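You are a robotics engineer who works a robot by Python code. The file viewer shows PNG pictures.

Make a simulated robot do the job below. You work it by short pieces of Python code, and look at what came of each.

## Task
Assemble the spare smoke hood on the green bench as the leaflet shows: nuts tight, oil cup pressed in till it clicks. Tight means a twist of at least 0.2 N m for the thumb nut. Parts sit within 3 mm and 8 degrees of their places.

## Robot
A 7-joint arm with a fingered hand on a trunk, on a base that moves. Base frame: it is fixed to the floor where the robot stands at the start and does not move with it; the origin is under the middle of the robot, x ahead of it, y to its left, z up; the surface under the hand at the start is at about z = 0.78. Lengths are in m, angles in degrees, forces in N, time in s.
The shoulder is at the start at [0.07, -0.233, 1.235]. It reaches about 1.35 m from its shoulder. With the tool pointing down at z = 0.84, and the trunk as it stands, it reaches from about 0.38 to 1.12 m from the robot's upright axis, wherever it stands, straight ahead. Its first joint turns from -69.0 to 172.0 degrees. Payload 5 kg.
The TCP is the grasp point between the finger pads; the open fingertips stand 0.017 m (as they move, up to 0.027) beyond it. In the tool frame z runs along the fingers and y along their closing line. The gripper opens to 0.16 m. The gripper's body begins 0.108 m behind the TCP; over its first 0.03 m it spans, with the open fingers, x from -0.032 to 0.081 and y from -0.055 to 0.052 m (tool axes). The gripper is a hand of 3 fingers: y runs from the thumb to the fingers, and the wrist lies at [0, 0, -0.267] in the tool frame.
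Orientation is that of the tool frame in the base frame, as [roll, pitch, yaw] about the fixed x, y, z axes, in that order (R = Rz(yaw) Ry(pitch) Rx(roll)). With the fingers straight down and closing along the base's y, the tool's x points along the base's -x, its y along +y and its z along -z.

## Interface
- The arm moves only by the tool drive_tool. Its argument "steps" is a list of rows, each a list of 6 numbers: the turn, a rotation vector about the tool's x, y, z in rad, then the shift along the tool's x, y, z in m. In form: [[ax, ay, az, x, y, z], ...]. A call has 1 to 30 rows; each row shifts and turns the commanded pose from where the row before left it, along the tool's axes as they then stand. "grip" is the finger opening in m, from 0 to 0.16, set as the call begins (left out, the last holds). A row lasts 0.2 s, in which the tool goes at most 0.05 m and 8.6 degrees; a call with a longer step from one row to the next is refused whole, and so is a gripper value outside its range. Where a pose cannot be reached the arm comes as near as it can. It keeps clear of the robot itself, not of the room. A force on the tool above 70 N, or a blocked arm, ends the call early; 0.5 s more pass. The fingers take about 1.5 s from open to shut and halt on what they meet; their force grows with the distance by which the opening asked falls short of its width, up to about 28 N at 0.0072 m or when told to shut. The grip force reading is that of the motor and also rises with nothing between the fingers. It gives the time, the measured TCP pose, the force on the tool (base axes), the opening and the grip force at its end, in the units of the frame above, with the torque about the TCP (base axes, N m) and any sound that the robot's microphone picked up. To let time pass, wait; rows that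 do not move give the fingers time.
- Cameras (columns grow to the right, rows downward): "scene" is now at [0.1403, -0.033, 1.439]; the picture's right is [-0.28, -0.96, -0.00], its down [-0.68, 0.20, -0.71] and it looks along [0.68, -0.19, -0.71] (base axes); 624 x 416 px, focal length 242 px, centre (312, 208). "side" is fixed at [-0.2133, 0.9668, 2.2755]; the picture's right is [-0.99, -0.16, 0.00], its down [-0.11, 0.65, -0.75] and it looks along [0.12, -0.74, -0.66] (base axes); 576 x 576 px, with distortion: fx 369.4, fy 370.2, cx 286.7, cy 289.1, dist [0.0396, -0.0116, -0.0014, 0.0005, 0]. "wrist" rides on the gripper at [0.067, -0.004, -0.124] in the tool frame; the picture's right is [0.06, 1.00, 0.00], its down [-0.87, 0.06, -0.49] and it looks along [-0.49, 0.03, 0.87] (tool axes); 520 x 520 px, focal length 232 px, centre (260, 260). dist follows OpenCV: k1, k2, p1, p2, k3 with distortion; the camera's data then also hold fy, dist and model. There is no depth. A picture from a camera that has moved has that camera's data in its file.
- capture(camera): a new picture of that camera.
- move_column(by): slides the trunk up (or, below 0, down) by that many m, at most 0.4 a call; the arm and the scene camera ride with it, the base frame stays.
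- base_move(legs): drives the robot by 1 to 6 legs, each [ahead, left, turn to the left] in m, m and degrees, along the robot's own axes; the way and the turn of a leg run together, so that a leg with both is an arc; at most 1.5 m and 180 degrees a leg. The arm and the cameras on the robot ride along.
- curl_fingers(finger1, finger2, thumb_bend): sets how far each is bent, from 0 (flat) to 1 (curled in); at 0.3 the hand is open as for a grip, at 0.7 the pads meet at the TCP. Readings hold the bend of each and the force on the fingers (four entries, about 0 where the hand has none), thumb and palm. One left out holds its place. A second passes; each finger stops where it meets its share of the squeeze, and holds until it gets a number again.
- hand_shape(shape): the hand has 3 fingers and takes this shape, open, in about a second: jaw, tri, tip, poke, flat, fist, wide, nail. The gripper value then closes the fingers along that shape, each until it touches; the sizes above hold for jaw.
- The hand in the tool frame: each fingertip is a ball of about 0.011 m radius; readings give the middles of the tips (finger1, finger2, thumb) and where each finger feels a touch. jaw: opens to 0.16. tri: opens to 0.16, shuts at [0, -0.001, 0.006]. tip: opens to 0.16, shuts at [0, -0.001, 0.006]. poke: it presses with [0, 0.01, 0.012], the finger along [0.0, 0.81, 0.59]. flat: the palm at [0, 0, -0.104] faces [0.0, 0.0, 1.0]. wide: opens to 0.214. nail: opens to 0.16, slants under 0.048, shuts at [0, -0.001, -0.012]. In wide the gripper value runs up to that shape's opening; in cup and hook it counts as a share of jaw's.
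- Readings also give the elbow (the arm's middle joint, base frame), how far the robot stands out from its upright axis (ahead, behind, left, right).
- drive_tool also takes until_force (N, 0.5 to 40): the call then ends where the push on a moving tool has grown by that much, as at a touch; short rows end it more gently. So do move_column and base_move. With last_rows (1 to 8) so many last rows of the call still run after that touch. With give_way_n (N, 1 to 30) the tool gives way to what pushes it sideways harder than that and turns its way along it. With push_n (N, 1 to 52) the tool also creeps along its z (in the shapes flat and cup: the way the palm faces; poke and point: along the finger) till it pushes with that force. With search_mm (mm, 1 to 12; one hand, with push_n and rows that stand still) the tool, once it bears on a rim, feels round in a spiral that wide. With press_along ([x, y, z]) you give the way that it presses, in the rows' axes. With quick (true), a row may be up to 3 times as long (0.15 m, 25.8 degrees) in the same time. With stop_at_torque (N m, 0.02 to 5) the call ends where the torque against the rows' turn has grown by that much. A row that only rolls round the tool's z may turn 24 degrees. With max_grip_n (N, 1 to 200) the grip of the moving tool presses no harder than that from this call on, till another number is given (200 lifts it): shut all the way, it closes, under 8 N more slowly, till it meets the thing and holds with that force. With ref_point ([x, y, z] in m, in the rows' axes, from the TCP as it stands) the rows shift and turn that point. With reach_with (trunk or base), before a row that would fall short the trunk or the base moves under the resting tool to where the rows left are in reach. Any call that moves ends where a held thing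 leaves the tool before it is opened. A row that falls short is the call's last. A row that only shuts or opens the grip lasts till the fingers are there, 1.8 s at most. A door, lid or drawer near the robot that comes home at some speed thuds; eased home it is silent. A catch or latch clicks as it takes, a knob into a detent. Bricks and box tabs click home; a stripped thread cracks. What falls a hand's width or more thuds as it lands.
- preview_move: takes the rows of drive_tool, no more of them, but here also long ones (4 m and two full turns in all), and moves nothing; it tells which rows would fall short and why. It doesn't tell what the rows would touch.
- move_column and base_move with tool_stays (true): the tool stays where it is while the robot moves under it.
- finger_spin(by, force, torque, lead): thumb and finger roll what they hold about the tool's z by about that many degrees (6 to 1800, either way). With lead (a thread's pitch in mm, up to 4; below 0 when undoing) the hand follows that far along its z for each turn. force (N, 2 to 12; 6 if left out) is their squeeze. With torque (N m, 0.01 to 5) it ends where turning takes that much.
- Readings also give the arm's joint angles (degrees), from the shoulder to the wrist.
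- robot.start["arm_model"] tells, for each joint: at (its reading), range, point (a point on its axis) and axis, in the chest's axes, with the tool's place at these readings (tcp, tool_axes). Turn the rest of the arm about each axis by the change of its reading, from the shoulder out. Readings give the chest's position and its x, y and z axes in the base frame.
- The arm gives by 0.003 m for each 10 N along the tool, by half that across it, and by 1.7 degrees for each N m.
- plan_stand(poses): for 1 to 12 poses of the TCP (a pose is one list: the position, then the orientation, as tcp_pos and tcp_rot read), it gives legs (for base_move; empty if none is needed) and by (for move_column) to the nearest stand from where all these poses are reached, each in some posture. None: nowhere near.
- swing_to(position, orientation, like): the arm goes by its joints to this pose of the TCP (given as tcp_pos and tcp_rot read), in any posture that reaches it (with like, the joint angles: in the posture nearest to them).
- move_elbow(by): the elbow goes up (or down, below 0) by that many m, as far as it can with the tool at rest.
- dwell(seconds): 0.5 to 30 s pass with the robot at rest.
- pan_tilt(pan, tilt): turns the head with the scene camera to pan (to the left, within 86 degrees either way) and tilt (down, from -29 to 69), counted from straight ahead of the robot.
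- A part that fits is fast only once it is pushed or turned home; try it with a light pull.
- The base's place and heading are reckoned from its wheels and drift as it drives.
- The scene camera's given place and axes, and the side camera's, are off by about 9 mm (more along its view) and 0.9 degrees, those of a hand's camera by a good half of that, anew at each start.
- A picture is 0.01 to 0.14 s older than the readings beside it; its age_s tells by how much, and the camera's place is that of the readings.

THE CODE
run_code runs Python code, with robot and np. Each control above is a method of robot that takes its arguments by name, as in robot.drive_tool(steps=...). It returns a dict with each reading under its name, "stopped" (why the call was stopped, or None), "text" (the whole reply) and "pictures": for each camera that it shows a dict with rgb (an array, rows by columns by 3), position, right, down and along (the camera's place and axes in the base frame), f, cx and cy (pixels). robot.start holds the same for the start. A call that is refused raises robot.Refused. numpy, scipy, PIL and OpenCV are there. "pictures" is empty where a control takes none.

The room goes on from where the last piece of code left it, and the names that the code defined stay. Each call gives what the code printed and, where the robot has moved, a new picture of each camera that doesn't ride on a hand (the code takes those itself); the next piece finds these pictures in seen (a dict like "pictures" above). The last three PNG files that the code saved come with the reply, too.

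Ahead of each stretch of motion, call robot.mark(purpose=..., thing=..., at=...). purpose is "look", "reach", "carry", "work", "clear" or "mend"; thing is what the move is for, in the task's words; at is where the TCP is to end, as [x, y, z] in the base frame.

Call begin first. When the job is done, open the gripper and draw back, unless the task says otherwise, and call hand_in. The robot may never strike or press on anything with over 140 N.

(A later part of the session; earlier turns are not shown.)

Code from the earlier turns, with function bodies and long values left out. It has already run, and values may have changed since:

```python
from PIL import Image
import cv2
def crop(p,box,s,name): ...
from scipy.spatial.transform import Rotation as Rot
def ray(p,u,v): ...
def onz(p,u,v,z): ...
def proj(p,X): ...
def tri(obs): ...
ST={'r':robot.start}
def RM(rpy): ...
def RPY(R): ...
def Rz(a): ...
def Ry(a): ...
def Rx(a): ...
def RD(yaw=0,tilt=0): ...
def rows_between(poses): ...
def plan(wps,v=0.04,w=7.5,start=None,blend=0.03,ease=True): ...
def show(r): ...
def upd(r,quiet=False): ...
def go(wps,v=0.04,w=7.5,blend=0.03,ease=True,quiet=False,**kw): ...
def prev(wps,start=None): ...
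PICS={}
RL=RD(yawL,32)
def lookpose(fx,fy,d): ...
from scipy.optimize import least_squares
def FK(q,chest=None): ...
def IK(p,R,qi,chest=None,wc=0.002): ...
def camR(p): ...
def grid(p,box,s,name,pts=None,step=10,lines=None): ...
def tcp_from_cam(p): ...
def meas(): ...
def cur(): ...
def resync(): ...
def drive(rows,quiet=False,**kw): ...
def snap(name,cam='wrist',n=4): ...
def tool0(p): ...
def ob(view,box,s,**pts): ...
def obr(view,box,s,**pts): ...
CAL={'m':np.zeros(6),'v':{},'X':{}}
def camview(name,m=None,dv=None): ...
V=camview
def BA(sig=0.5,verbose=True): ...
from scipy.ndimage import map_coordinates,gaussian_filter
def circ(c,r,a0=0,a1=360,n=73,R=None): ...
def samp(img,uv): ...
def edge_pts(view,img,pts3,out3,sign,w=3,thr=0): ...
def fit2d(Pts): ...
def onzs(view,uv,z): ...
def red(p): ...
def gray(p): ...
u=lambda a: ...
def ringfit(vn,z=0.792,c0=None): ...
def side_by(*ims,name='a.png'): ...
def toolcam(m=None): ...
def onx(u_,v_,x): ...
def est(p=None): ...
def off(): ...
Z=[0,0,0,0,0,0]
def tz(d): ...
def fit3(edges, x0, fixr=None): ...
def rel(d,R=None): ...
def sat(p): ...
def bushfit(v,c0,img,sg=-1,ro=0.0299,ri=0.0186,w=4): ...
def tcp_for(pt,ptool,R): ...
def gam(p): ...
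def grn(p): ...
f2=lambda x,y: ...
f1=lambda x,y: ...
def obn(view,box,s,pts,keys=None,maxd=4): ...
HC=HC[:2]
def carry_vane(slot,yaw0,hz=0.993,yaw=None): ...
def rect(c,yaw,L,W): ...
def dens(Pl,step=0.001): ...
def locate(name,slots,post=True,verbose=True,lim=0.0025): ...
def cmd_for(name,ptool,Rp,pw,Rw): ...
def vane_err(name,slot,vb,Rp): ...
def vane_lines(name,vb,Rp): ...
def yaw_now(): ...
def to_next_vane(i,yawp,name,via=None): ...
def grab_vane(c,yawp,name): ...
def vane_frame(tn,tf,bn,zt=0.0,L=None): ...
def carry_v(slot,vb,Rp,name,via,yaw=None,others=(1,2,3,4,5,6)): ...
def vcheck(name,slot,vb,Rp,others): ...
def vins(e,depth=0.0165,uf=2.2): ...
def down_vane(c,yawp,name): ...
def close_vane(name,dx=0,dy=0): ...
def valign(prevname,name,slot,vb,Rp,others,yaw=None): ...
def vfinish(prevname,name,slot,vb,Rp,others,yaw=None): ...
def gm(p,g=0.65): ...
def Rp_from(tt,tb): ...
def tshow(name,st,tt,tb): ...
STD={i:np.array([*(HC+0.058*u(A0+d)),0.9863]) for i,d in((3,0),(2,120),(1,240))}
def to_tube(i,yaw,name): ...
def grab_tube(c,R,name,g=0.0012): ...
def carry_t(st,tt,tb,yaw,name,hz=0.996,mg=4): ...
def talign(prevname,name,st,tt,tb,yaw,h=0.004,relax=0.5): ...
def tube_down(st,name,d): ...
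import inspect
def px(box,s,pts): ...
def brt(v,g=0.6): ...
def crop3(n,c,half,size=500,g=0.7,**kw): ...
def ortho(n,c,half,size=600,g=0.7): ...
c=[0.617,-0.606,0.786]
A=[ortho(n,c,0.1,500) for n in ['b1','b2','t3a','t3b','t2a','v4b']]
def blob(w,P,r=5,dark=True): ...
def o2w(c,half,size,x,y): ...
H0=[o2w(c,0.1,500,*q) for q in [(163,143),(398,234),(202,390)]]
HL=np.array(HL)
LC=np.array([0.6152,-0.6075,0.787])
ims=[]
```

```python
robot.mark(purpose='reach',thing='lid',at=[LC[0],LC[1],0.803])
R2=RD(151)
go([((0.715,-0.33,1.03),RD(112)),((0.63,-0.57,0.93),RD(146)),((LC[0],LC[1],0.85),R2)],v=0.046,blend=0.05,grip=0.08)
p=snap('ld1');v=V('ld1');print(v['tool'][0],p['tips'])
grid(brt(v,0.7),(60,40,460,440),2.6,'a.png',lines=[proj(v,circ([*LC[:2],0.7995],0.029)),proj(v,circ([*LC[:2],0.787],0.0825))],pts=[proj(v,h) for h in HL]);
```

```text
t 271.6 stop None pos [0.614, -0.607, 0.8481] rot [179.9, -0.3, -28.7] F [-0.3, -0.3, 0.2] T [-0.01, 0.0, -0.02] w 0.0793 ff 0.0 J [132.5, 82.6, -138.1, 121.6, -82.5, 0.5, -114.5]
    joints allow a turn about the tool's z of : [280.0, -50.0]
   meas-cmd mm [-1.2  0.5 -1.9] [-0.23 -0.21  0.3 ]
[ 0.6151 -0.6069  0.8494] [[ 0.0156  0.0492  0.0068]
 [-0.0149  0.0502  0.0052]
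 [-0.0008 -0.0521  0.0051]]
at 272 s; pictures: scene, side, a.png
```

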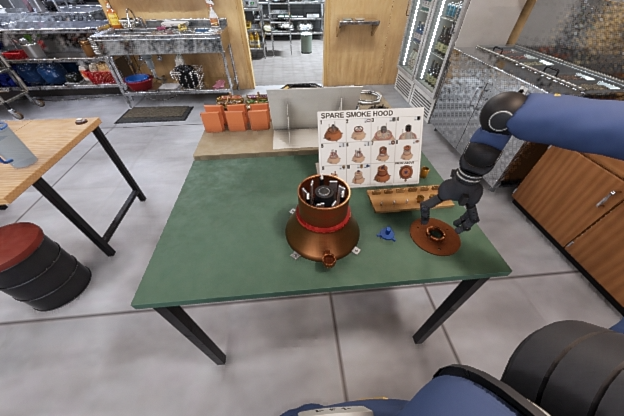

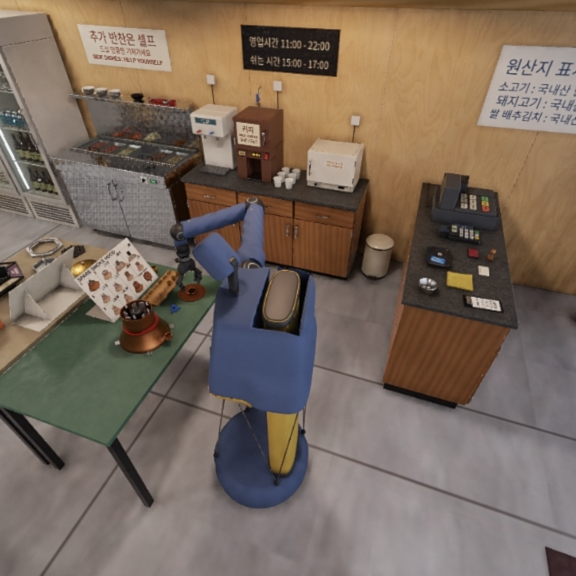

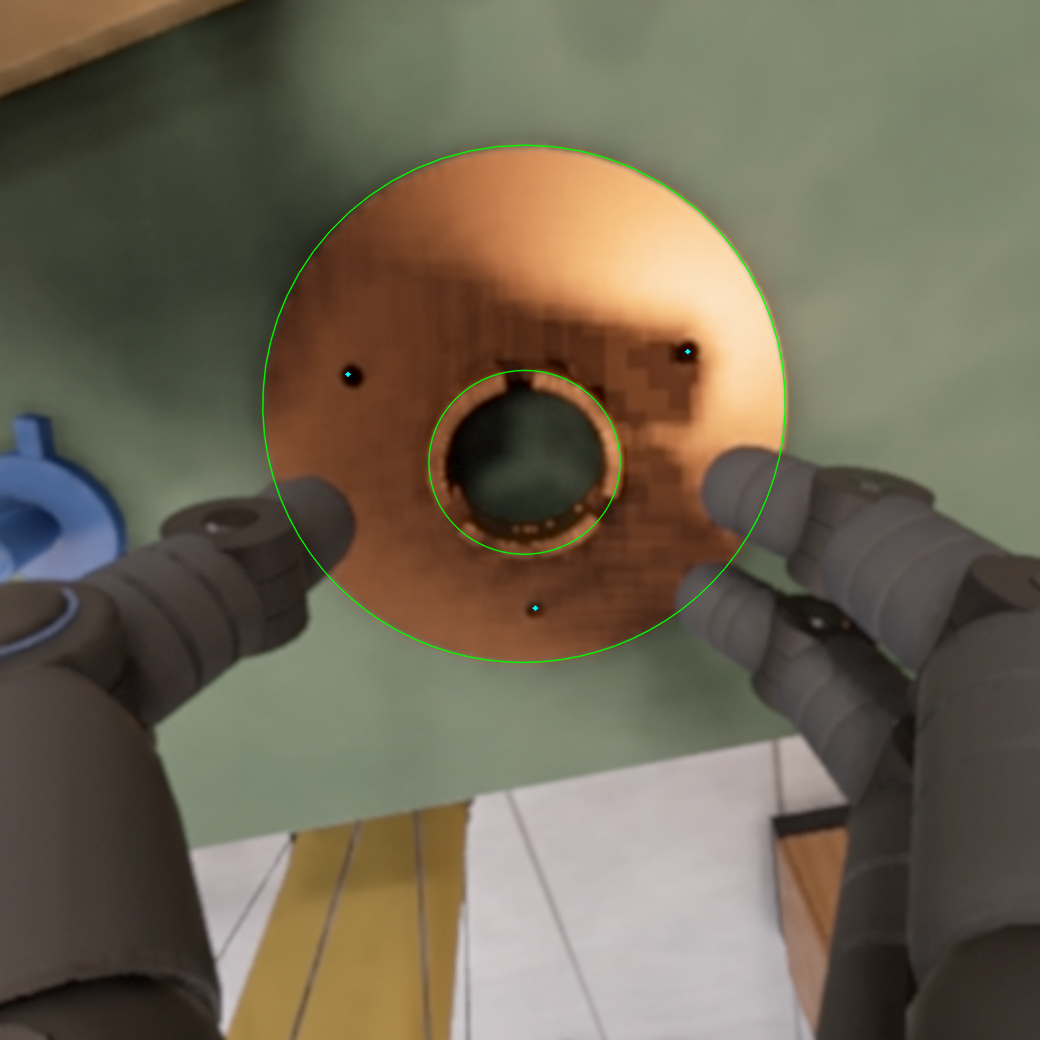

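```python
o=off();print(o)
tgt=np.array([LC[0],LC[1],0.811])+R2@np.array([0,0.0008,0])-o*np.array([.7,.7,.7])
go([(tgt,R2)],v=0.022,grip=0.07)
r=go([rel([0,0,-0.014])],v=0.002,ease=False,until_force=2.5)
print(r['fingertips'],r['finger forces'],r.get('touch'))
p=snap('ld2');v=V('ld2');print(v['tool'][0])
grid(brt(v,0.7),(110,90,410,390),3.4,'a.png',lines=[proj(v,circ([*LC[:2],0.7995],0.029)),proj(v,circ([*LC[:2],0.787],0.0825))],pts=[proj(v,h) for h in HL]);
```

```text
[-0.0001  0.0006 -0.0006]
t 272.8 stop None pos [0.6173, -0.6086, 0.8101] rot [179.8, -0.4, -28.8] F [0.9, -0.2, 0.4] T [0.02, -0.03, 0.02] w 0.0693 ff 0.0 J [124.8, 82.4, -135.4, 120.2, -78.6, -2.4, -115.4]
    joints allow a turn about the tool's z of : [280.0, -50.0]
   meas-cmd mm [ 2.4 -0.  -1.3] [-0.37 -0.25  0.2 ]
t 274.4 stop stopped in row 5: the force on the tool changed by as much as was asked; the commanded pose now lies on the row's line, as far along as the tool got pos [0.6161, -0.6097, 0.8039] rot [179.8, -0.4, -28.8] F [0.5, 0.2, 0.8] T [0.0, 0.02, 0.0] w 0.0694 ff 0.0 J [120.4, 82.9, -130.7, 120.2, -79.3, -2.9, -115.5]
    touch : [None, [-0.0202, 0.0458, 0.0188], None]
    joints allow a turn about the tool's z of : [280.0, -50.0]
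    stopped in row 5 : the force on the tool changed by as much as was asked; the commanded pose now lies on the row's line, as far along as the tool got
[[0.0149, 0.0446, 0.0056], [-0.0152, 0.0465, 0.0079], [0.0002, -0.0472, 0.0059]] [0.0, 0.8, 0.0, 0.0, 0.1, 0.0] [None, [-0.0202, 0.0458, 0.0188], None]
[ 0.6166 -0.6087  0.8036]
at 274 s; pictures: scene, side, a.png
```

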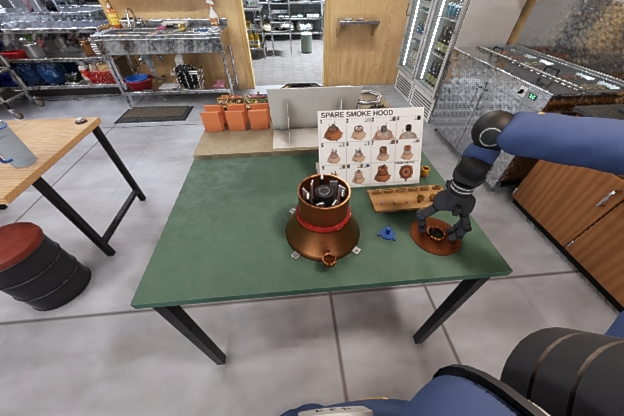

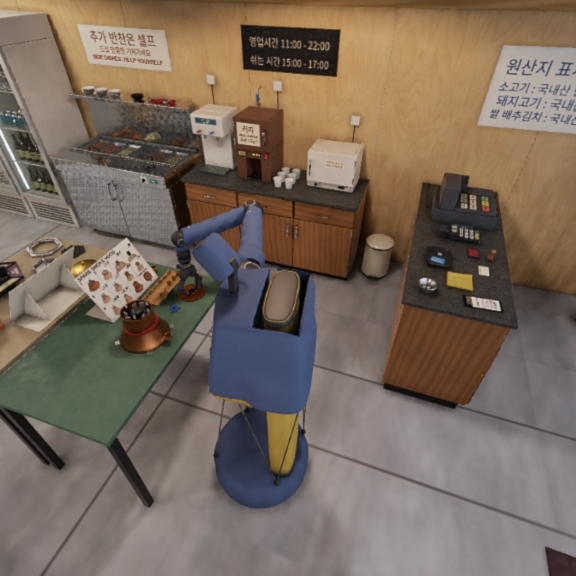

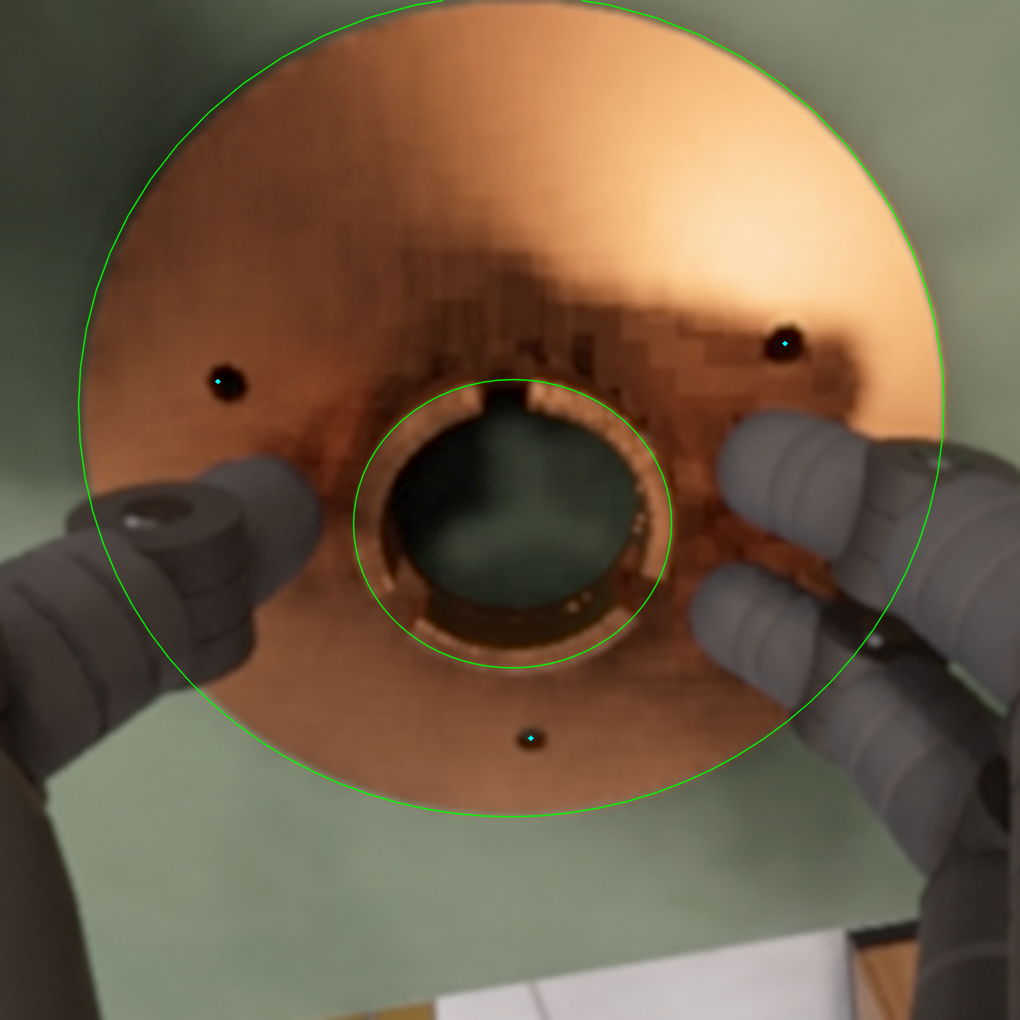

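```python
r=drive([tz(0.0006),Z,Z,Z,Z],grip=0.04,max_grip_n=18)
print(r['fingertips'],r['finger forces'],r.get('touch'))
if r['finger_force']<10: 
    r=drive([Z,Z,Z]);print(r['fingertips'],r['finger forces'],r.get('touch'))
p=snap('ld3')
if r['grip_width']>0.046 and r['finger_force']>10:
    robot.mark(purpose='carry',thing='lid',at=[*HC,0.99])
    r=go([rel([0,0,0.035])],v=0.014)
    print(r['fingertips'],r['finger forces'],r.get('touch'))
p=snap('ld4');v=V('ld4');print(v['tool'][0])
side_by(grid(brt(V('ld3'),0.7),(110,80,410,380),2.6,None),grid(brt(v,0.7),(110,80,410,380),2.6,None))
```

```text
t 276.1 stop None pos [0.617, -0.6093, 0.8035] rot [179.7, -0.4, -28.8] F [-0.2, -0.7, 0.4] T [-0.06, 0.06, -0.02] w 0.0504 ff 17.8 J [120.3, 82.8, -130.7, 120.1, -79.2, -2.9, -115.4]
    mean force : [0.25, -0.44, 0.36]
    touch : [[0.0125, 0.0267, 0.0064], [-0.0128, 0.0295, 0.0078], [-0.0013, -0.0269, 0.0052]]
    joints allow a turn about the tool's z of : [280.0, -50.0]
   meas-cmd mm [0.9 0.4 0.2] [-0.09  0.05 -0.  ]
[[0.0139, 0.0347, 0.0054], [-0.0144, 0.0348, 0.006], [0.0004, -0.0369, 0.0039]] [7.3, 9.8, 0.0, 0.0, 14.9, 0.0] [[0.0125, 0.0267, 0.0064], [-0.0128, 0.0295, 0.0078], [-0.0013, -0.0269, 0.0052]]
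t 277.4 stop None pos [0.6147, -0.6097, 0.8378] rot [179.9, -0.4, -28.8] F [-0.5, -0.2, -3.3] T [-0.01, 0.05, -0.01] w 0.0503 ff 17.6 J [120.9, 83.5, -127.5, 120.9, -82.5, -1.4, -115.1]
    touch : [[0.0128, 0.0269, 0.0055], [-0.0125, 0.0295, 0.0063], [-0.001, -0.0262, 0.0047]]
    joints allow a turn about the tool's z of : [280.0, -50.0]
   meas-cmd mm [-1.4  0.  -0.5] [ 0.09 -0.05  0.  ]
[[0.0139, 0.0347, 0.0054], [-0.0144, 0.0348, 0.006], [0.0004, -0.0369, 0.0039]] [7.3, 8.3, 0.0, 0.0, 14.4, 0.0] [[0.0128, 0.0269, 0.0055], [-0.0125, 0.0295, 0.0063], [-0.001, -0.0262, 0.0047]]
[ 0.6162 -0.6089  0.8379]
at 277 s; pictures: scene, side, a.png
```

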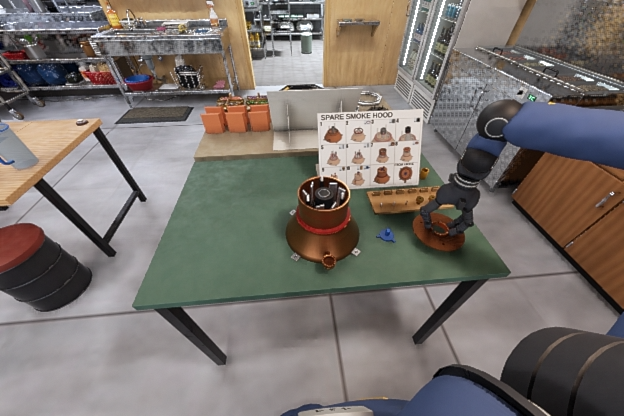

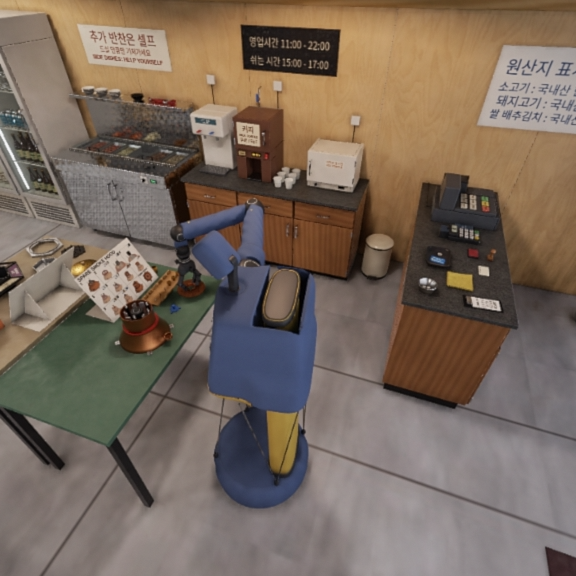

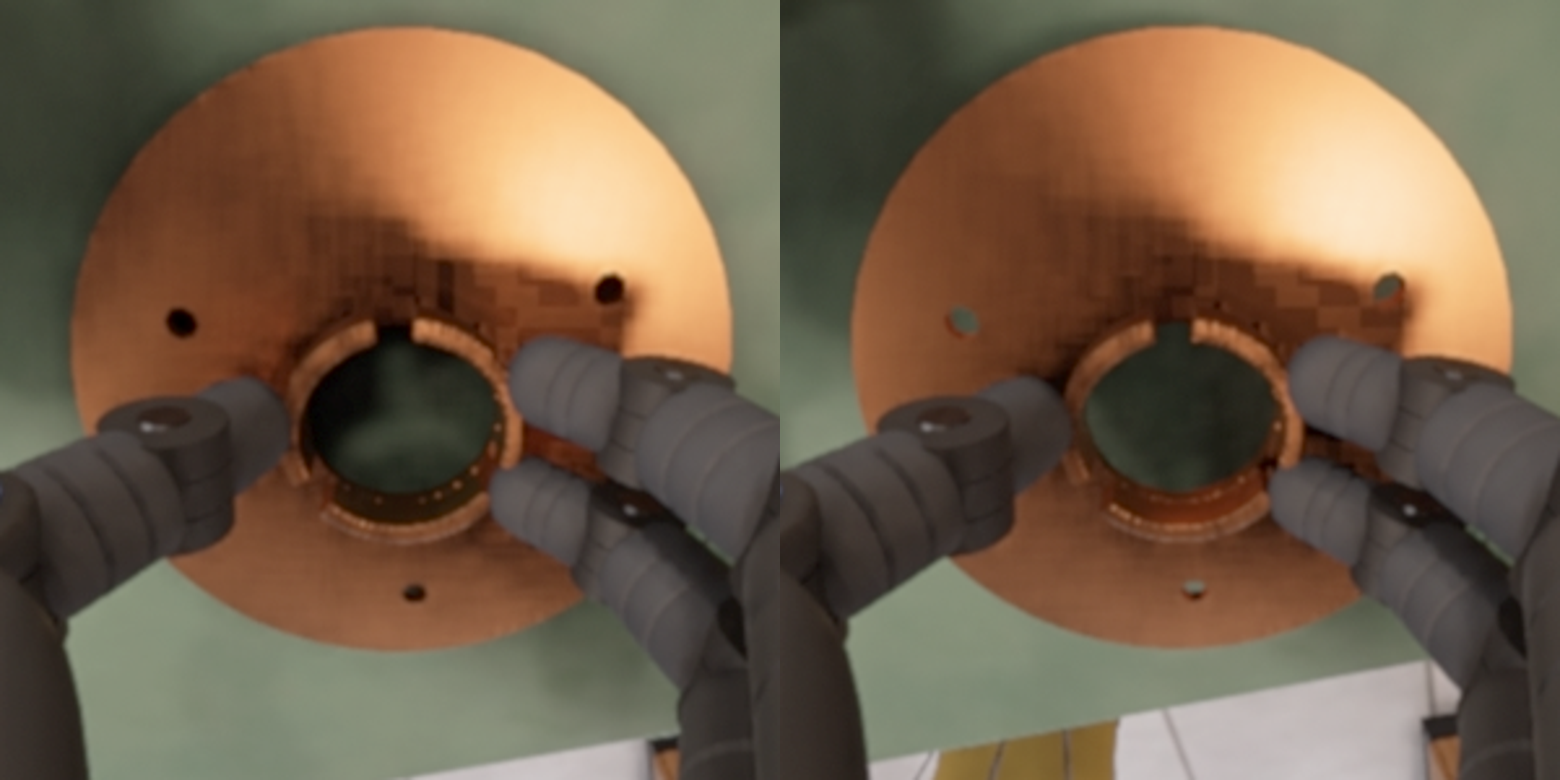

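```python
TC=toolcam()
def tview(n): 
    d=dict(TC);d['rgb']=PICS[n]['rgb'];d['f']=PICS[n]['f'];return d
v3=V('ld3');t3,R3=v3['tool']
a=v3['rgb'].astype(float);img=gaussian_filter(np.log(a[...,0]+8),0.5)
hs=[]
for q in [(181,323),(609,289),(414,593)]:
    P=onz(v3,q[0]/2.6+110,q[1]/2.6+80,0.7872)
    for it in range(2):
        E=edge_pts(v3,img,circ(P,0.0035,n=37),circ(P,0.005,n=37),1,w=2.5)
        x,e=fit2d(onzs(v3,E,0.7872));P=np.array([x[0],x[1],0.7872])
    print(x,e);hs.append(P)
hs=np.array(hs);cc=hs.mean(0);print(cc,np.linalg.norm(hs-cc,axis=1),np.degrees(np.arctan2(*(hs-cc)[:,1::-1].T)))
rg=gaussian_filter(np.log(a[...,0]+8)-np.log(a[...,1]+8),0.6)
E=edge_pts(v3,rg,circ(cc,0.082,n=145),circ(cc,0.085,n=145),-1,w=3,thr=0.05);print(fit2d(onzs(v3,E,0.7872)),len(E))
HT=(hs-t3)@R3;print(HT*1000)
print('studs',[ (np.round(np.linalg.norm(STD[i][:2]-HC),5)) for i in STD])
# lid motion in the hand, ld3 -> ld4
def rimpts(n,ct,Rt,r=0.082,thr=0.04):
    w=tview(n);a=w['rgb'].astype(float);rg=gaussian_filter(np.log(a[...,0]+8)-np.log(a[...,1]+8),0.6)
    return edge_pts(w,rg,circ(ct,r,n=145,R=Rt),circ(ct,r+.003,n=145,R=Rt),-1,w=3,thr=thr)
ct=(cc-t3)@R3;Rt=R3.T
def planefit(n,E,r):
    w=tview(n);D=np.array([ray(w,*q)[1] for q in E]);o=w['position']
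    def f(x):
        nn=Rot.from_rotvec([x[3],x[4],0]).as_matrix()[:,2];P=o+D*(((x[:3]-o)@nn)/(D@nn))[:,None]
        return np.linalg.norm(P-x[:3],axis=1)-r
    s=least_squares(f,[*ct,0,0],loss='soft_l1',f_scale=0.0002,x_scale=[1e-3]*3+[1e-2]*2);return s.x,np.median(abs(s.fun))
for n in ['ld3','ld4']:
    x,e=planefit(n,rimpts(n,ct,Rt),0.082);print(n,x[:3]*1000,np.degrees(x[3:]),e)
print(Rot.from_matrix(R3.T@np.diag([1,-1,-1])).apply([0,0,1]))
```

```text
[ 0.6594 -0.5727  0.0029] 6.409461687129515e-05
[ 0.6234 -0.667   0.003 ] 4.800707625016599e-05
[ 0.5601 -0.5892  0.0028] 5.7130579263141214e-05
[ 0.6143 -0.6096  0.7872] [0.0583 0.0581 0.0579] [ 39.3273 -80.982  159.3634]
(array([ 0.6148, -0.6103,  0.0824]), np.float64(0.00021701227328903283)) 113
[[ 18.9507 -51.8367  15.9917]
 [ 32.863   48.1291  16.6538]
 [-60.0733  10.504   15.7697]]
studs [np.float64(0.058), np.float64(0.058), np.float64(0.058)]
ld3 [-2.3106  2.0276 14.8016] [-0.428   0.5748] 0.00013033832342493334
ld4 [-2.0178  1.9225 15.3971] [-0.5755  0.9229] 0.00012119623366863008
[-0.0072 -0.0056  1.    ]
at 277 s; pictures: none, as the robot has not moved
```

```python
Rl=Rz(-49.6)@R3        # true tool rotation wanted
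Rl_cmd=Rl@V('ld4')['tool'][1].T@cur()[1]
tg=np.array([*HC,1.0035])-Rl@ct
print(tg,RPY(Rl_cmd) if False else '')
Rm=Rz(-30)@cur()[1]
go([((0.628,-0.575,0.93),Rz(-10)@cur()[1]),((0.67,-0.45,1.035),Rm),((tg[0],tg[1],1.032),Rl_cmd),(tg,Rl_cmd)],v=0.034,w=6,blend=0.035)
r=ST['r'];print(r['fingertips'],r['finger forces'],r.get('touch'))
p=snap('ld5',n=6);v=V('ld5');print(v['tool'][0])
side_by(grid(brt(V('sl7'),0.7),(0,0,520,520),1.5,None),grid(brt(v,0.7),(0,0,520,520),1.5,None))
grid(brt(v,0.7),(150,150,390,340),5.5,'b.png',lines=[proj(v,circ([*HC,0.9655],0.0174))]+[proj(v,circ(STD[i],0.003)) for i in STD]);
```

```text
[ 0.7469 -0.2465  1.0196] 
t 281.3 stop None pos [0.7478, -0.2465, 1.0206] rot [179.5, -0.3, -78.7] F [-0.2, 0.6, -3.1] T [0.02, 0.0, 0.01] w 0.0498 ff 17.9 J [128.8, 39.1, -122.7, 119.9, -70.5, 22.1, -25.5]
    touch : [[0.0132, 0.0272, 0.0063], [-0.0127, 0.029, 0.0057], [-0.0008, -0.027, 0.0056]]
    joints allow a turn about the tool's z of : [200.0, -150.0]
   meas-cmd mm [0.9 0.  1. ] [ 0.07  0.1  -0.32]
[[0.0139, 0.0347, 0.0054], [-0.0144, 0.0348, 0.006], [0.0004, -0.0369, 0.0039]] [7.5, 8.6, 0.0, 0.0, 13.8, 0.0] [[0.0132, 0.0272, 0.0063], [-0.0127, 0.029, 0.0057], [-0.0008, -0.027, 0.0056]]
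[ 0.7487 -0.2467  1.0212]
at 281 s; pictures: scene, side, a.png, b.png
```

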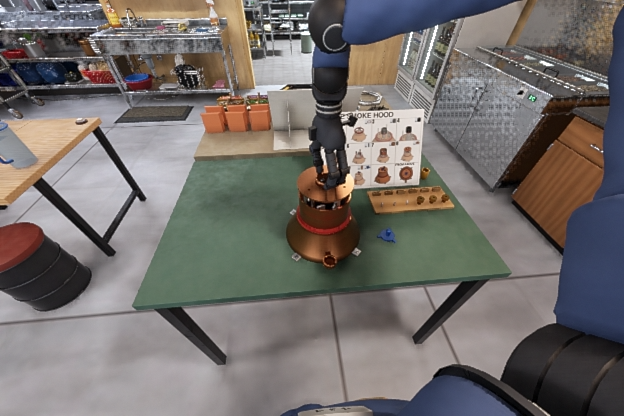

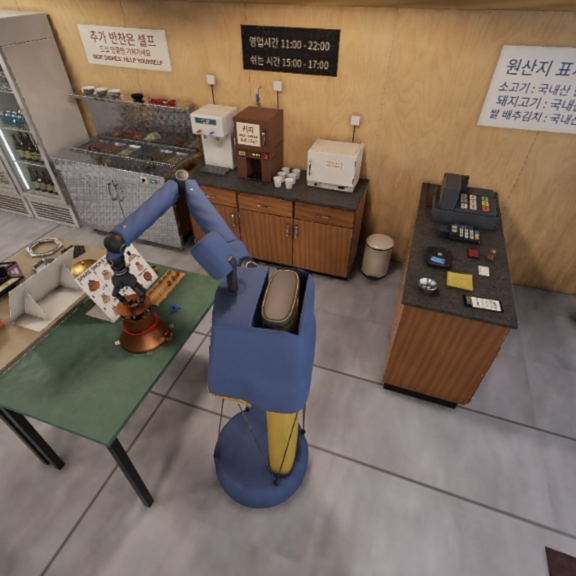

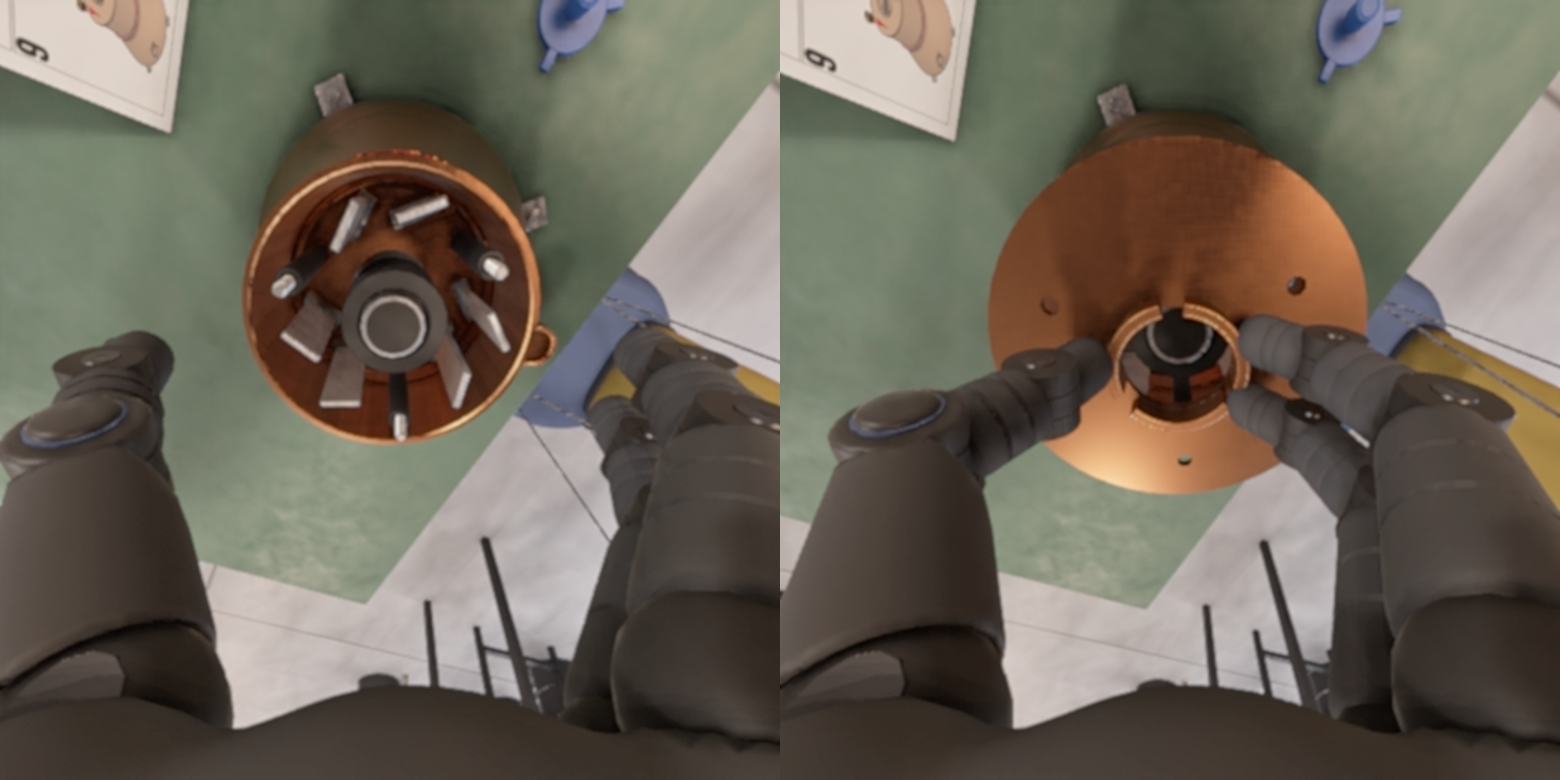

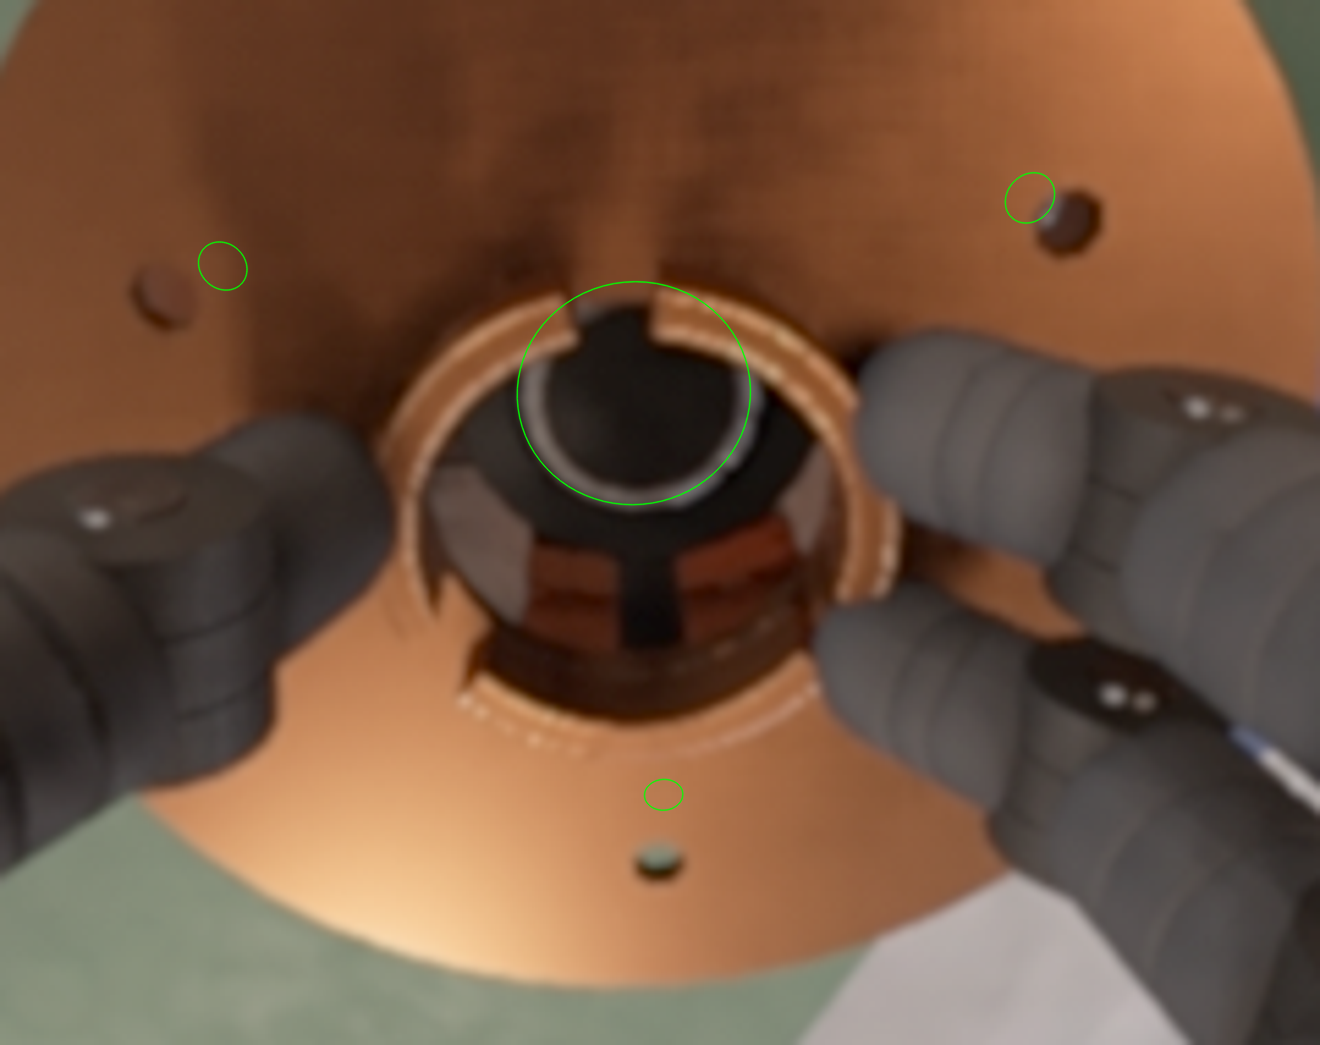

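```python
ref=V('sl7')
# stud tops and post in the reference view
ims=[]
for i in (3,1,2):
    ims.append(crop3('sl7',STD[i],0.012,450,g=1.3,lines=[proj(ref,circ(STD[i],0.003)),proj(ref,circ(STD[i]-[0,0,0.019],0.003))])[0][:448,:448])
side_by(*ims,name='a.png')
def postfit(w,a0=0,a1=360):
    a=w['rgb'].astype(float);img=gaussian_filter(a[...,2],0.6)
    c=np.array([*HC,0.9655])
    for it in range(2):
        Eo=edge_pts(w,img,circ(c,0.0174,a0,a1,61),circ(c,0.02,a0,a1,61),-1,w=2.2,thr=4)
        Ei=edge_pts(w,img,circ(c,0.0148,a0,a1,61),circ(c,0.02,a0,a1,61),1,w=2.2,thr=4)
        xo,eo=fit2d(onzs(w,Eo,c[2]));xi,ei=fit2d(onzs(w,Ei,c[2]));c[:2]=(xo[:2]+xi[:2])/2
    return xo,xi,Eo,Ei
xo,xi,_,_=postfit(ref);print(xo,xi)
xo,xi,_,_=postfit(ref,10,200);print(xo,xi)
xo,xi,_,_=postfit(V('ld5'),10,200);print(xo,xi)
```

```text
[ 0.7435 -0.2446  0.0175] [ 0.7434 -0.2447  0.0146]
[ 0.7434 -0.2447  0.0175] [ 0.7434 -0.2447  0.0146]
[ 0.7427 -0.2442  0.0177] [ 0.7428 -0.2442  0.0148]
at 281 s; pictures: a.png
```

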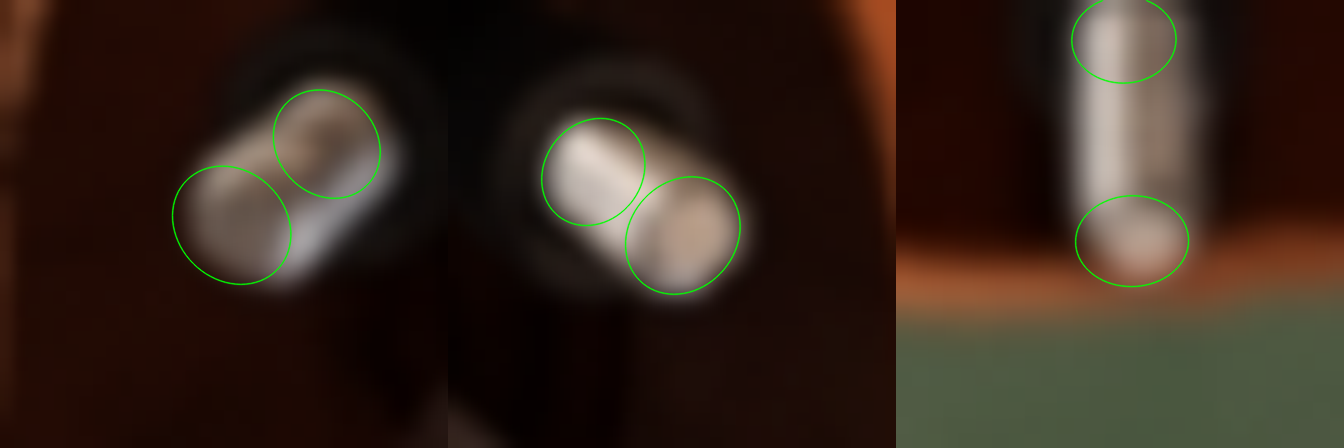

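```python
np.set_printoptions(precision=5,suppress=True)
CAL['v']['sl7']=np.array([0.00055,0.0002,0,0,0,0]);ref=V('sl7')
lp0=np.array([0.95,-0.297,0.783]);ln=np.cross(np.array([0.875,-0.713,0.783])-lp0,np.array([1.017,-0.738,1.049])-lp0);ln/=np.linalg.norm(ln)
def hp(rgb): 
    g=np.log(rgb.astype(float).sum(2)+30);return gaussian_filter(g,0.7)-gaussian_filter(g,4)
def onplane(w,uv,p0,n):
    D=np.array([ray(w,*q)[1] for q in uv]);o=w['position'];return o+D*(((p0-o)@n)/(D@n))[:,None]
ez=np.array([0,0,1.])
PAT=[((112,82),9,'l'),((22,30),13,'l'),((84,32),13,'l'),((70,12),9,'l'),((108,30),10,'l'),((60,62),11,'l'),
     ((220,58),9,0.785),((364,40),8,0.787),((378,20),12,0.79),((410,6),5,0.787),
     ((244,398),10,0.782),((210,365),18,0.782),((470,118),12,0.782),((422,178),9,0.782),((480,208),9,0.0),((440,205),9,0.2),
     ((326,366),11,0.3),((286,408),9,0.3),((322,430),12,0.3),((362,440),10,0.3),((510,60),8,0.0),((140,385),9,0.782)]
HPR=hp(ref['rgb'])
def register(n,show=True):
    CAL['v'].pop(n,None);img=hp(PICS[n]['rgb'])
    PP=[]
    for (u0,v0),h,z in PAT:
        yy,xx=np.mgrid[v0-h:v0+h+1,u0-h:u0+h+1];uv=np.stack([xx.ravel()+.5,yy.ravel()+.5],1)
        P=onplane(ref,uv,lp0,ln) if z=='l' else onplane(ref,uv,ez*z,ez)
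        PP.append((P,HPR[yy,xx].ravel()))
    w=V(n);obs=[]
    for P,T in PP:
        uv=proj(w,P);T0=(T-T.mean())/T.std()
        def f(d):
            s=map_coordinates(img,[uv[:,1]-.5+d[1],uv[:,0]-.5+d[0]],order=1,mode='nearest');return (s-s.mean())/s.std()-T0
        best=min((np.mean(f((a,b))**2),a,b) for a in range(-3,4) for b in range(-3,4))
        s=least_squares(f,best[1:],diff_step=None,x_scale=1,jac=lambda d:np.stack([(f(d+[.3,0])-f(d-[.3,0]))/.6,(f(d+[0,.3])-f(d-[0,.3]))/.6],1))
        e=np.mean(s.fun**2);J=s.jac;W=np.linalg.cholesky(np.linalg.inv(np.linalg.inv(J.T@J)*max(e,0.01)*12+np.eye(2)*0.06**2)).T
        if e<0.5: obs.append((P[len(P)//2],uv[len(P)//2]+s.x,W,e))
    xo,xi,Eo,Ei=postfit(w,10,200);ro,ri,_,_=postfit(ref,10,200)
    def F(x):
        ww=camview(n,dv=x);r=[W@(proj(ww,P)-q) for P,q,W,e in obs]
        r+= [(np.linalg.norm(onzs(ww,Eo,0.9655)[:,:2]-ro[:2],axis=1)-ro[2])/0.0004,(np.linalg.norm(onzs(ww,Ei,0.9655)[:,:2]-ri[:2],axis=1)-ri[2])/0.0004]
        r+=[x[:3]/0.002,x[3:]/0.005];return np.concatenate(r)
    s=least_squares(F,np.zeros(6),loss='soft_l1',x_scale=1e-3);CAL['v'][n]=s.x
    if show: print(n,len(obs),'dv mm',(s.x[:3]*1000).round(2),'deg',np.degrees(s.x[3:]).round(2),'res',np.abs(s.fun[:2*len(obs)]).reshape(-1,2).max(1).round(1),'sd',(np.sqrt(np.diag(np.linalg.inv(s.jac.T@s.jac)))*1000).round(2))
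register('ld5')
def lidpose(n):
    w=tview(n);a=w['rgb'].astype(float)
    x,e=planefit(n,rimpts(n,ct,Rt),0.082);return x,e
for n in ['ld3','ld4','ld5']:
    x,e=lidpose(n);print(n,x[:3]*1000,np.degrees(x[3:]),e)
side_by(*[np.vstack([grid(brt(tview(n)),(int(q[0])-10,int(q[1])-10,int(q[0])+10,int(q[1])+10),20,None,lines=[proj(tview(n),circ(h,0.0035,R=Rt))]) for n in ['ld3','ld4','ld5']]) for h in HT for q in [proj(TC,h)]])
```

```text
ld5 21 dv mm [ 1.15 -0.32 -0.35] deg [0.02 0.   0.08] res [ 0.3  0.1  0.6  0.2  0.9  5.7  1.   0.7  1.6  2.6  0.6  0.7  4.2  1.4
  1.   1.2  1.3  1.1  1.1  1.7 16.9] sd [0.06 0.04 0.05 0.16 0.2  0.13]
ld3 [-2.31059  2.02759 14.80161] [-0.42803  0.57482] 0.00013033832342493334
ld4 [-2.01783  1.92251 15.39709] [-0.57555  0.92291] 0.00012119623366863008
ld5 [-1.54643  4.40536 16.19626] [ 2.88839 -0.41987] 0.00022030784601928532
at 281 s; pictures: a.png
```

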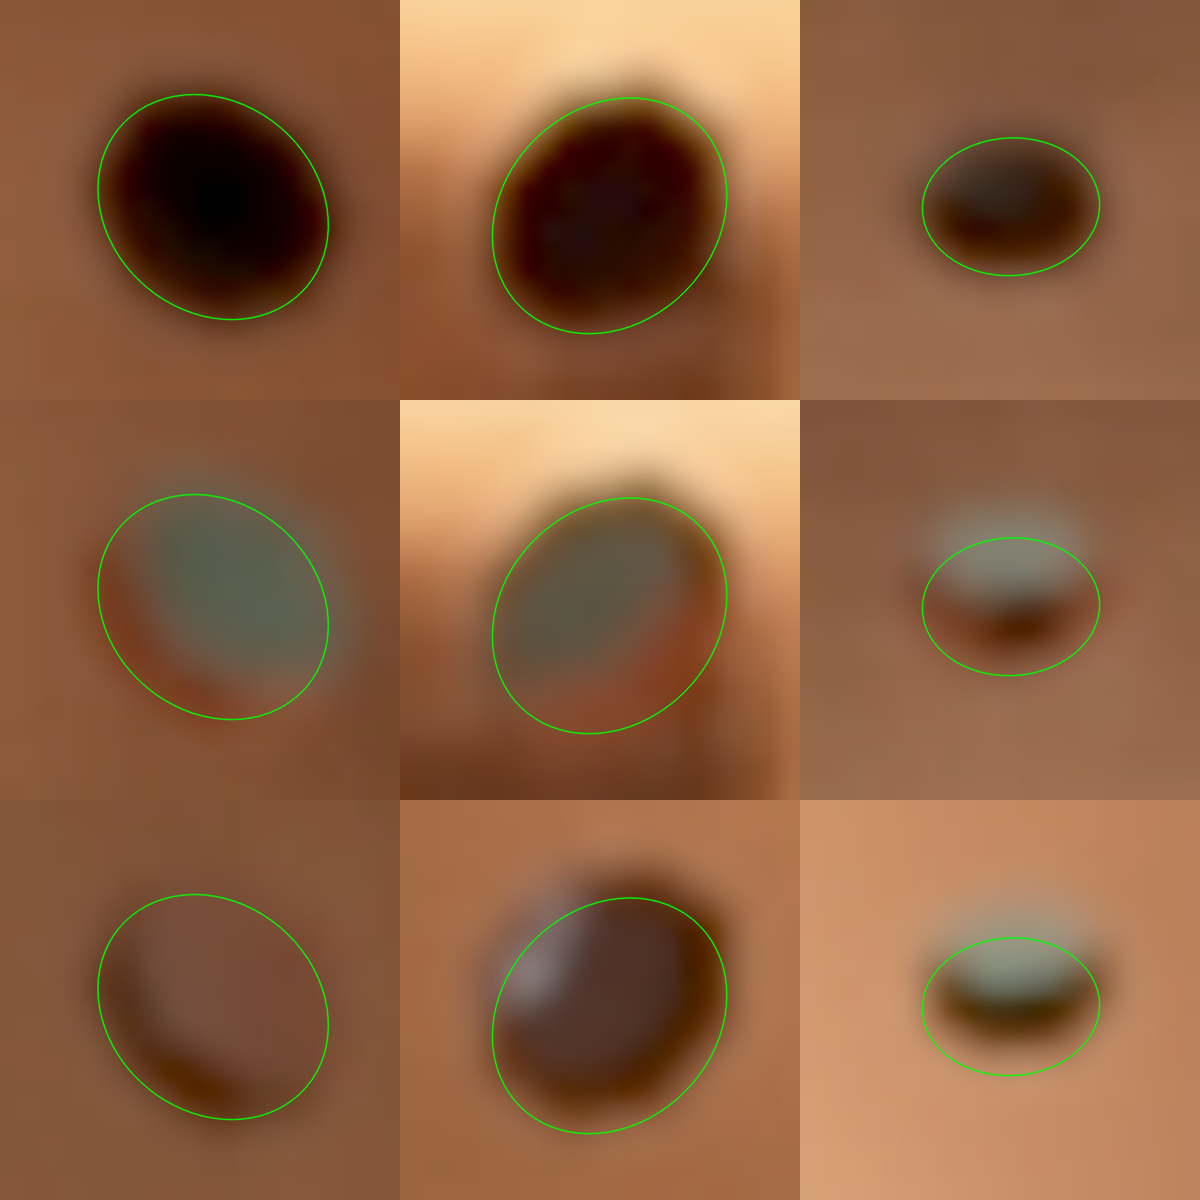

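```python
def colour_edge(w,P,Pout,wd=3.0):
    a=gaussian_filter(w['rgb'].astype(float),(0.5,0.5,0))
    u=proj(w,P);nn=proj(w,Pout)-u;t=np.gradient(u,axis=0);t/=np.linalg.norm(t,axis=1)[:,None];n_=np.stack([t[:,1],-t[:,0]],1);n_*=np.sign((n_*nn).sum(1))[:,None]
    s=np.arange(-wd,wd+.01,0.1);Q=u[:,None]+s[None,:,None]*n_[:,None]
    pr=np.stack([samp(a[...,k],Q) for k in range(3)],-1)
    lin=(pr/255)**2.2
    d=lin[:,-5:].mean(1)-lin[:,:5].mean(1);f=((lin-lin[:,:5].mean(1)[:,None])*d[:,None]).sum(2)/(d*d).sum(1)[:,None]
    pos=s[0]+(1-np.clip(f,0,1)).sum(1)*0.1-0.05
    con=np.linalg.norm(pr[:,-5:].mean(1)-pr[:,:5].mean(1),axis=1)
    return u+pos[:,None]*n_,con,pr[:,:5].mean(1)
def lidfit(n,x0=np.zeros(6),show=True):
    w=tview(n);x=x0.copy()
    for it in range(3):
        dR=Rot.from_rotvec(x[3:]).as_matrix();c=ct+x[:3];Rr=dR@Rt
        E,con,ins=colour_edge(w,circ(c,0.0824,n=181,R=Rr),circ(c,0.085,n=181,R=Rr))
        ok=(con>25)&(ins[:,0]>1.35*ins[:,1])&(ins[:,0]>70);E=E[ok]
        Hs=[]
        for h in HT:
            hh=c+dR@(h-ct);Eh,con,ins=colour_edge(w,circ(hh,0.0035,n=37,R=Rr),circ(hh,0.005,n=37,R=Rr),1.8)
            Hs.append(Eh[con>18])
        DE=np.array([ray(w,*q)[1] for q in E]);DH=[np.array([ray(w,*q)[1] for q in e]) for e in Hs];o=w['position']
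        def f(x):
            dR=Rot.from_rotvec(x[3:6]).as_matrix();c=ct+x[:3];nn=dR@Rt[:,2]
            hit=lambda D:o+D*(((c-o)@nn)/(D@nn))[:,None]
            r=[np.linalg.norm(hit(DE)-c,axis=1)-RL]
            for h,D in zip(HT,DH): r.append(np.linalg.norm(hit(D)-(c+dR@(h-ct)),axis=1)-x[6])
            return np.concatenate(r)
        s=least_squares(f,[*x[:6],0.0035],loss='soft_l1',f_scale=0.0002,x_scale=[1e-3]*3+[1e-2]*3+[1e-3]);x=s.x[:6]
    if show: print(n,(x[:3]*1000).round(2),np.degrees(x[3:]).round(2),'rh',round(s.x[6]*1000,2),'res',round(np.median(abs(s.fun))*1000,3),len(E))
    return x,E,Hs
E,con,ins=colour_edge(V('ld3'),circ(cc,0.0824,n=181),circ(cc,0.085,n=181));ok=(con>25)&(ins[:,0]>1.35*ins[:,1])&(ins[:,0]>70);xx,e=fit2d(onzs(V('ld3'),E[ok],0.7872));print(xx,cc,e);RL=xx[2]
x3,_,_=lidfit('ld3');x4,_,_=lidfit('ld4');x5,E,Hs=lidfit('ld5')
grid(brt(tview('ld5')),(120,70,420,350),4,'a.png',pts=np.vstack([E]+Hs));
```

```text
[ 0.61438 -0.60971  0.08212] [ 0.61429 -0.60965  0.7872 ] 5.086861386871533e-05
code123:6: RuntimeWarning: invalid value encountered in power
  lin=(pr/255)**2.2
Traceback (most recent call last):
  File "code123", line 32, in <module>
    x3,_,_=lidfit('ld3');x4,_,_=lidfit('ld4');x5,E,Hs=lidfit('ld5')
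           ~~~~~~^^^^^^^
  File "code123", line 28, in lidfit
    s=least_squares(f,[*x[:6],0.0035],loss='soft_l1',f_scale=0.0002,x_scale=[1e-3]*3+[1e-2]*3+[1e-3]);x=s.x[:6]
ValueError: Residuals are not finite in the initial point.
at 281 s; pictures: none, as the robot has not moved
```

```python
src=inspect.getsource(colour_edge).replace('(pr/255)**2.2','(np.clip(pr,0,255)/255)**2.2');exec(src)
x3,_,_=lidfit('ld3');x4,_,_=lidfit('ld4');x5,E,Hs=lidfit('ld5')
grid(brt(tview('ld5')),(120,70,420,350),4,'a.png',pts=np.vstack([E]+Hs));
```

```text
ld3 [ 0.11  0.02 -0.01] [ 0.01 -0.   -0.06] rh 3.73 res 0.05 114
ld4 [ 0.2  -0.23  0.24] [-0.47  0.64 -0.14] rh 3.66 res 0.072 122
ld5 [ 0.21 -0.02  0.29] [-0.39  0.92 -0.36] rh 3.69 res 0.067 107
at 281 s; pictures: a.png
```

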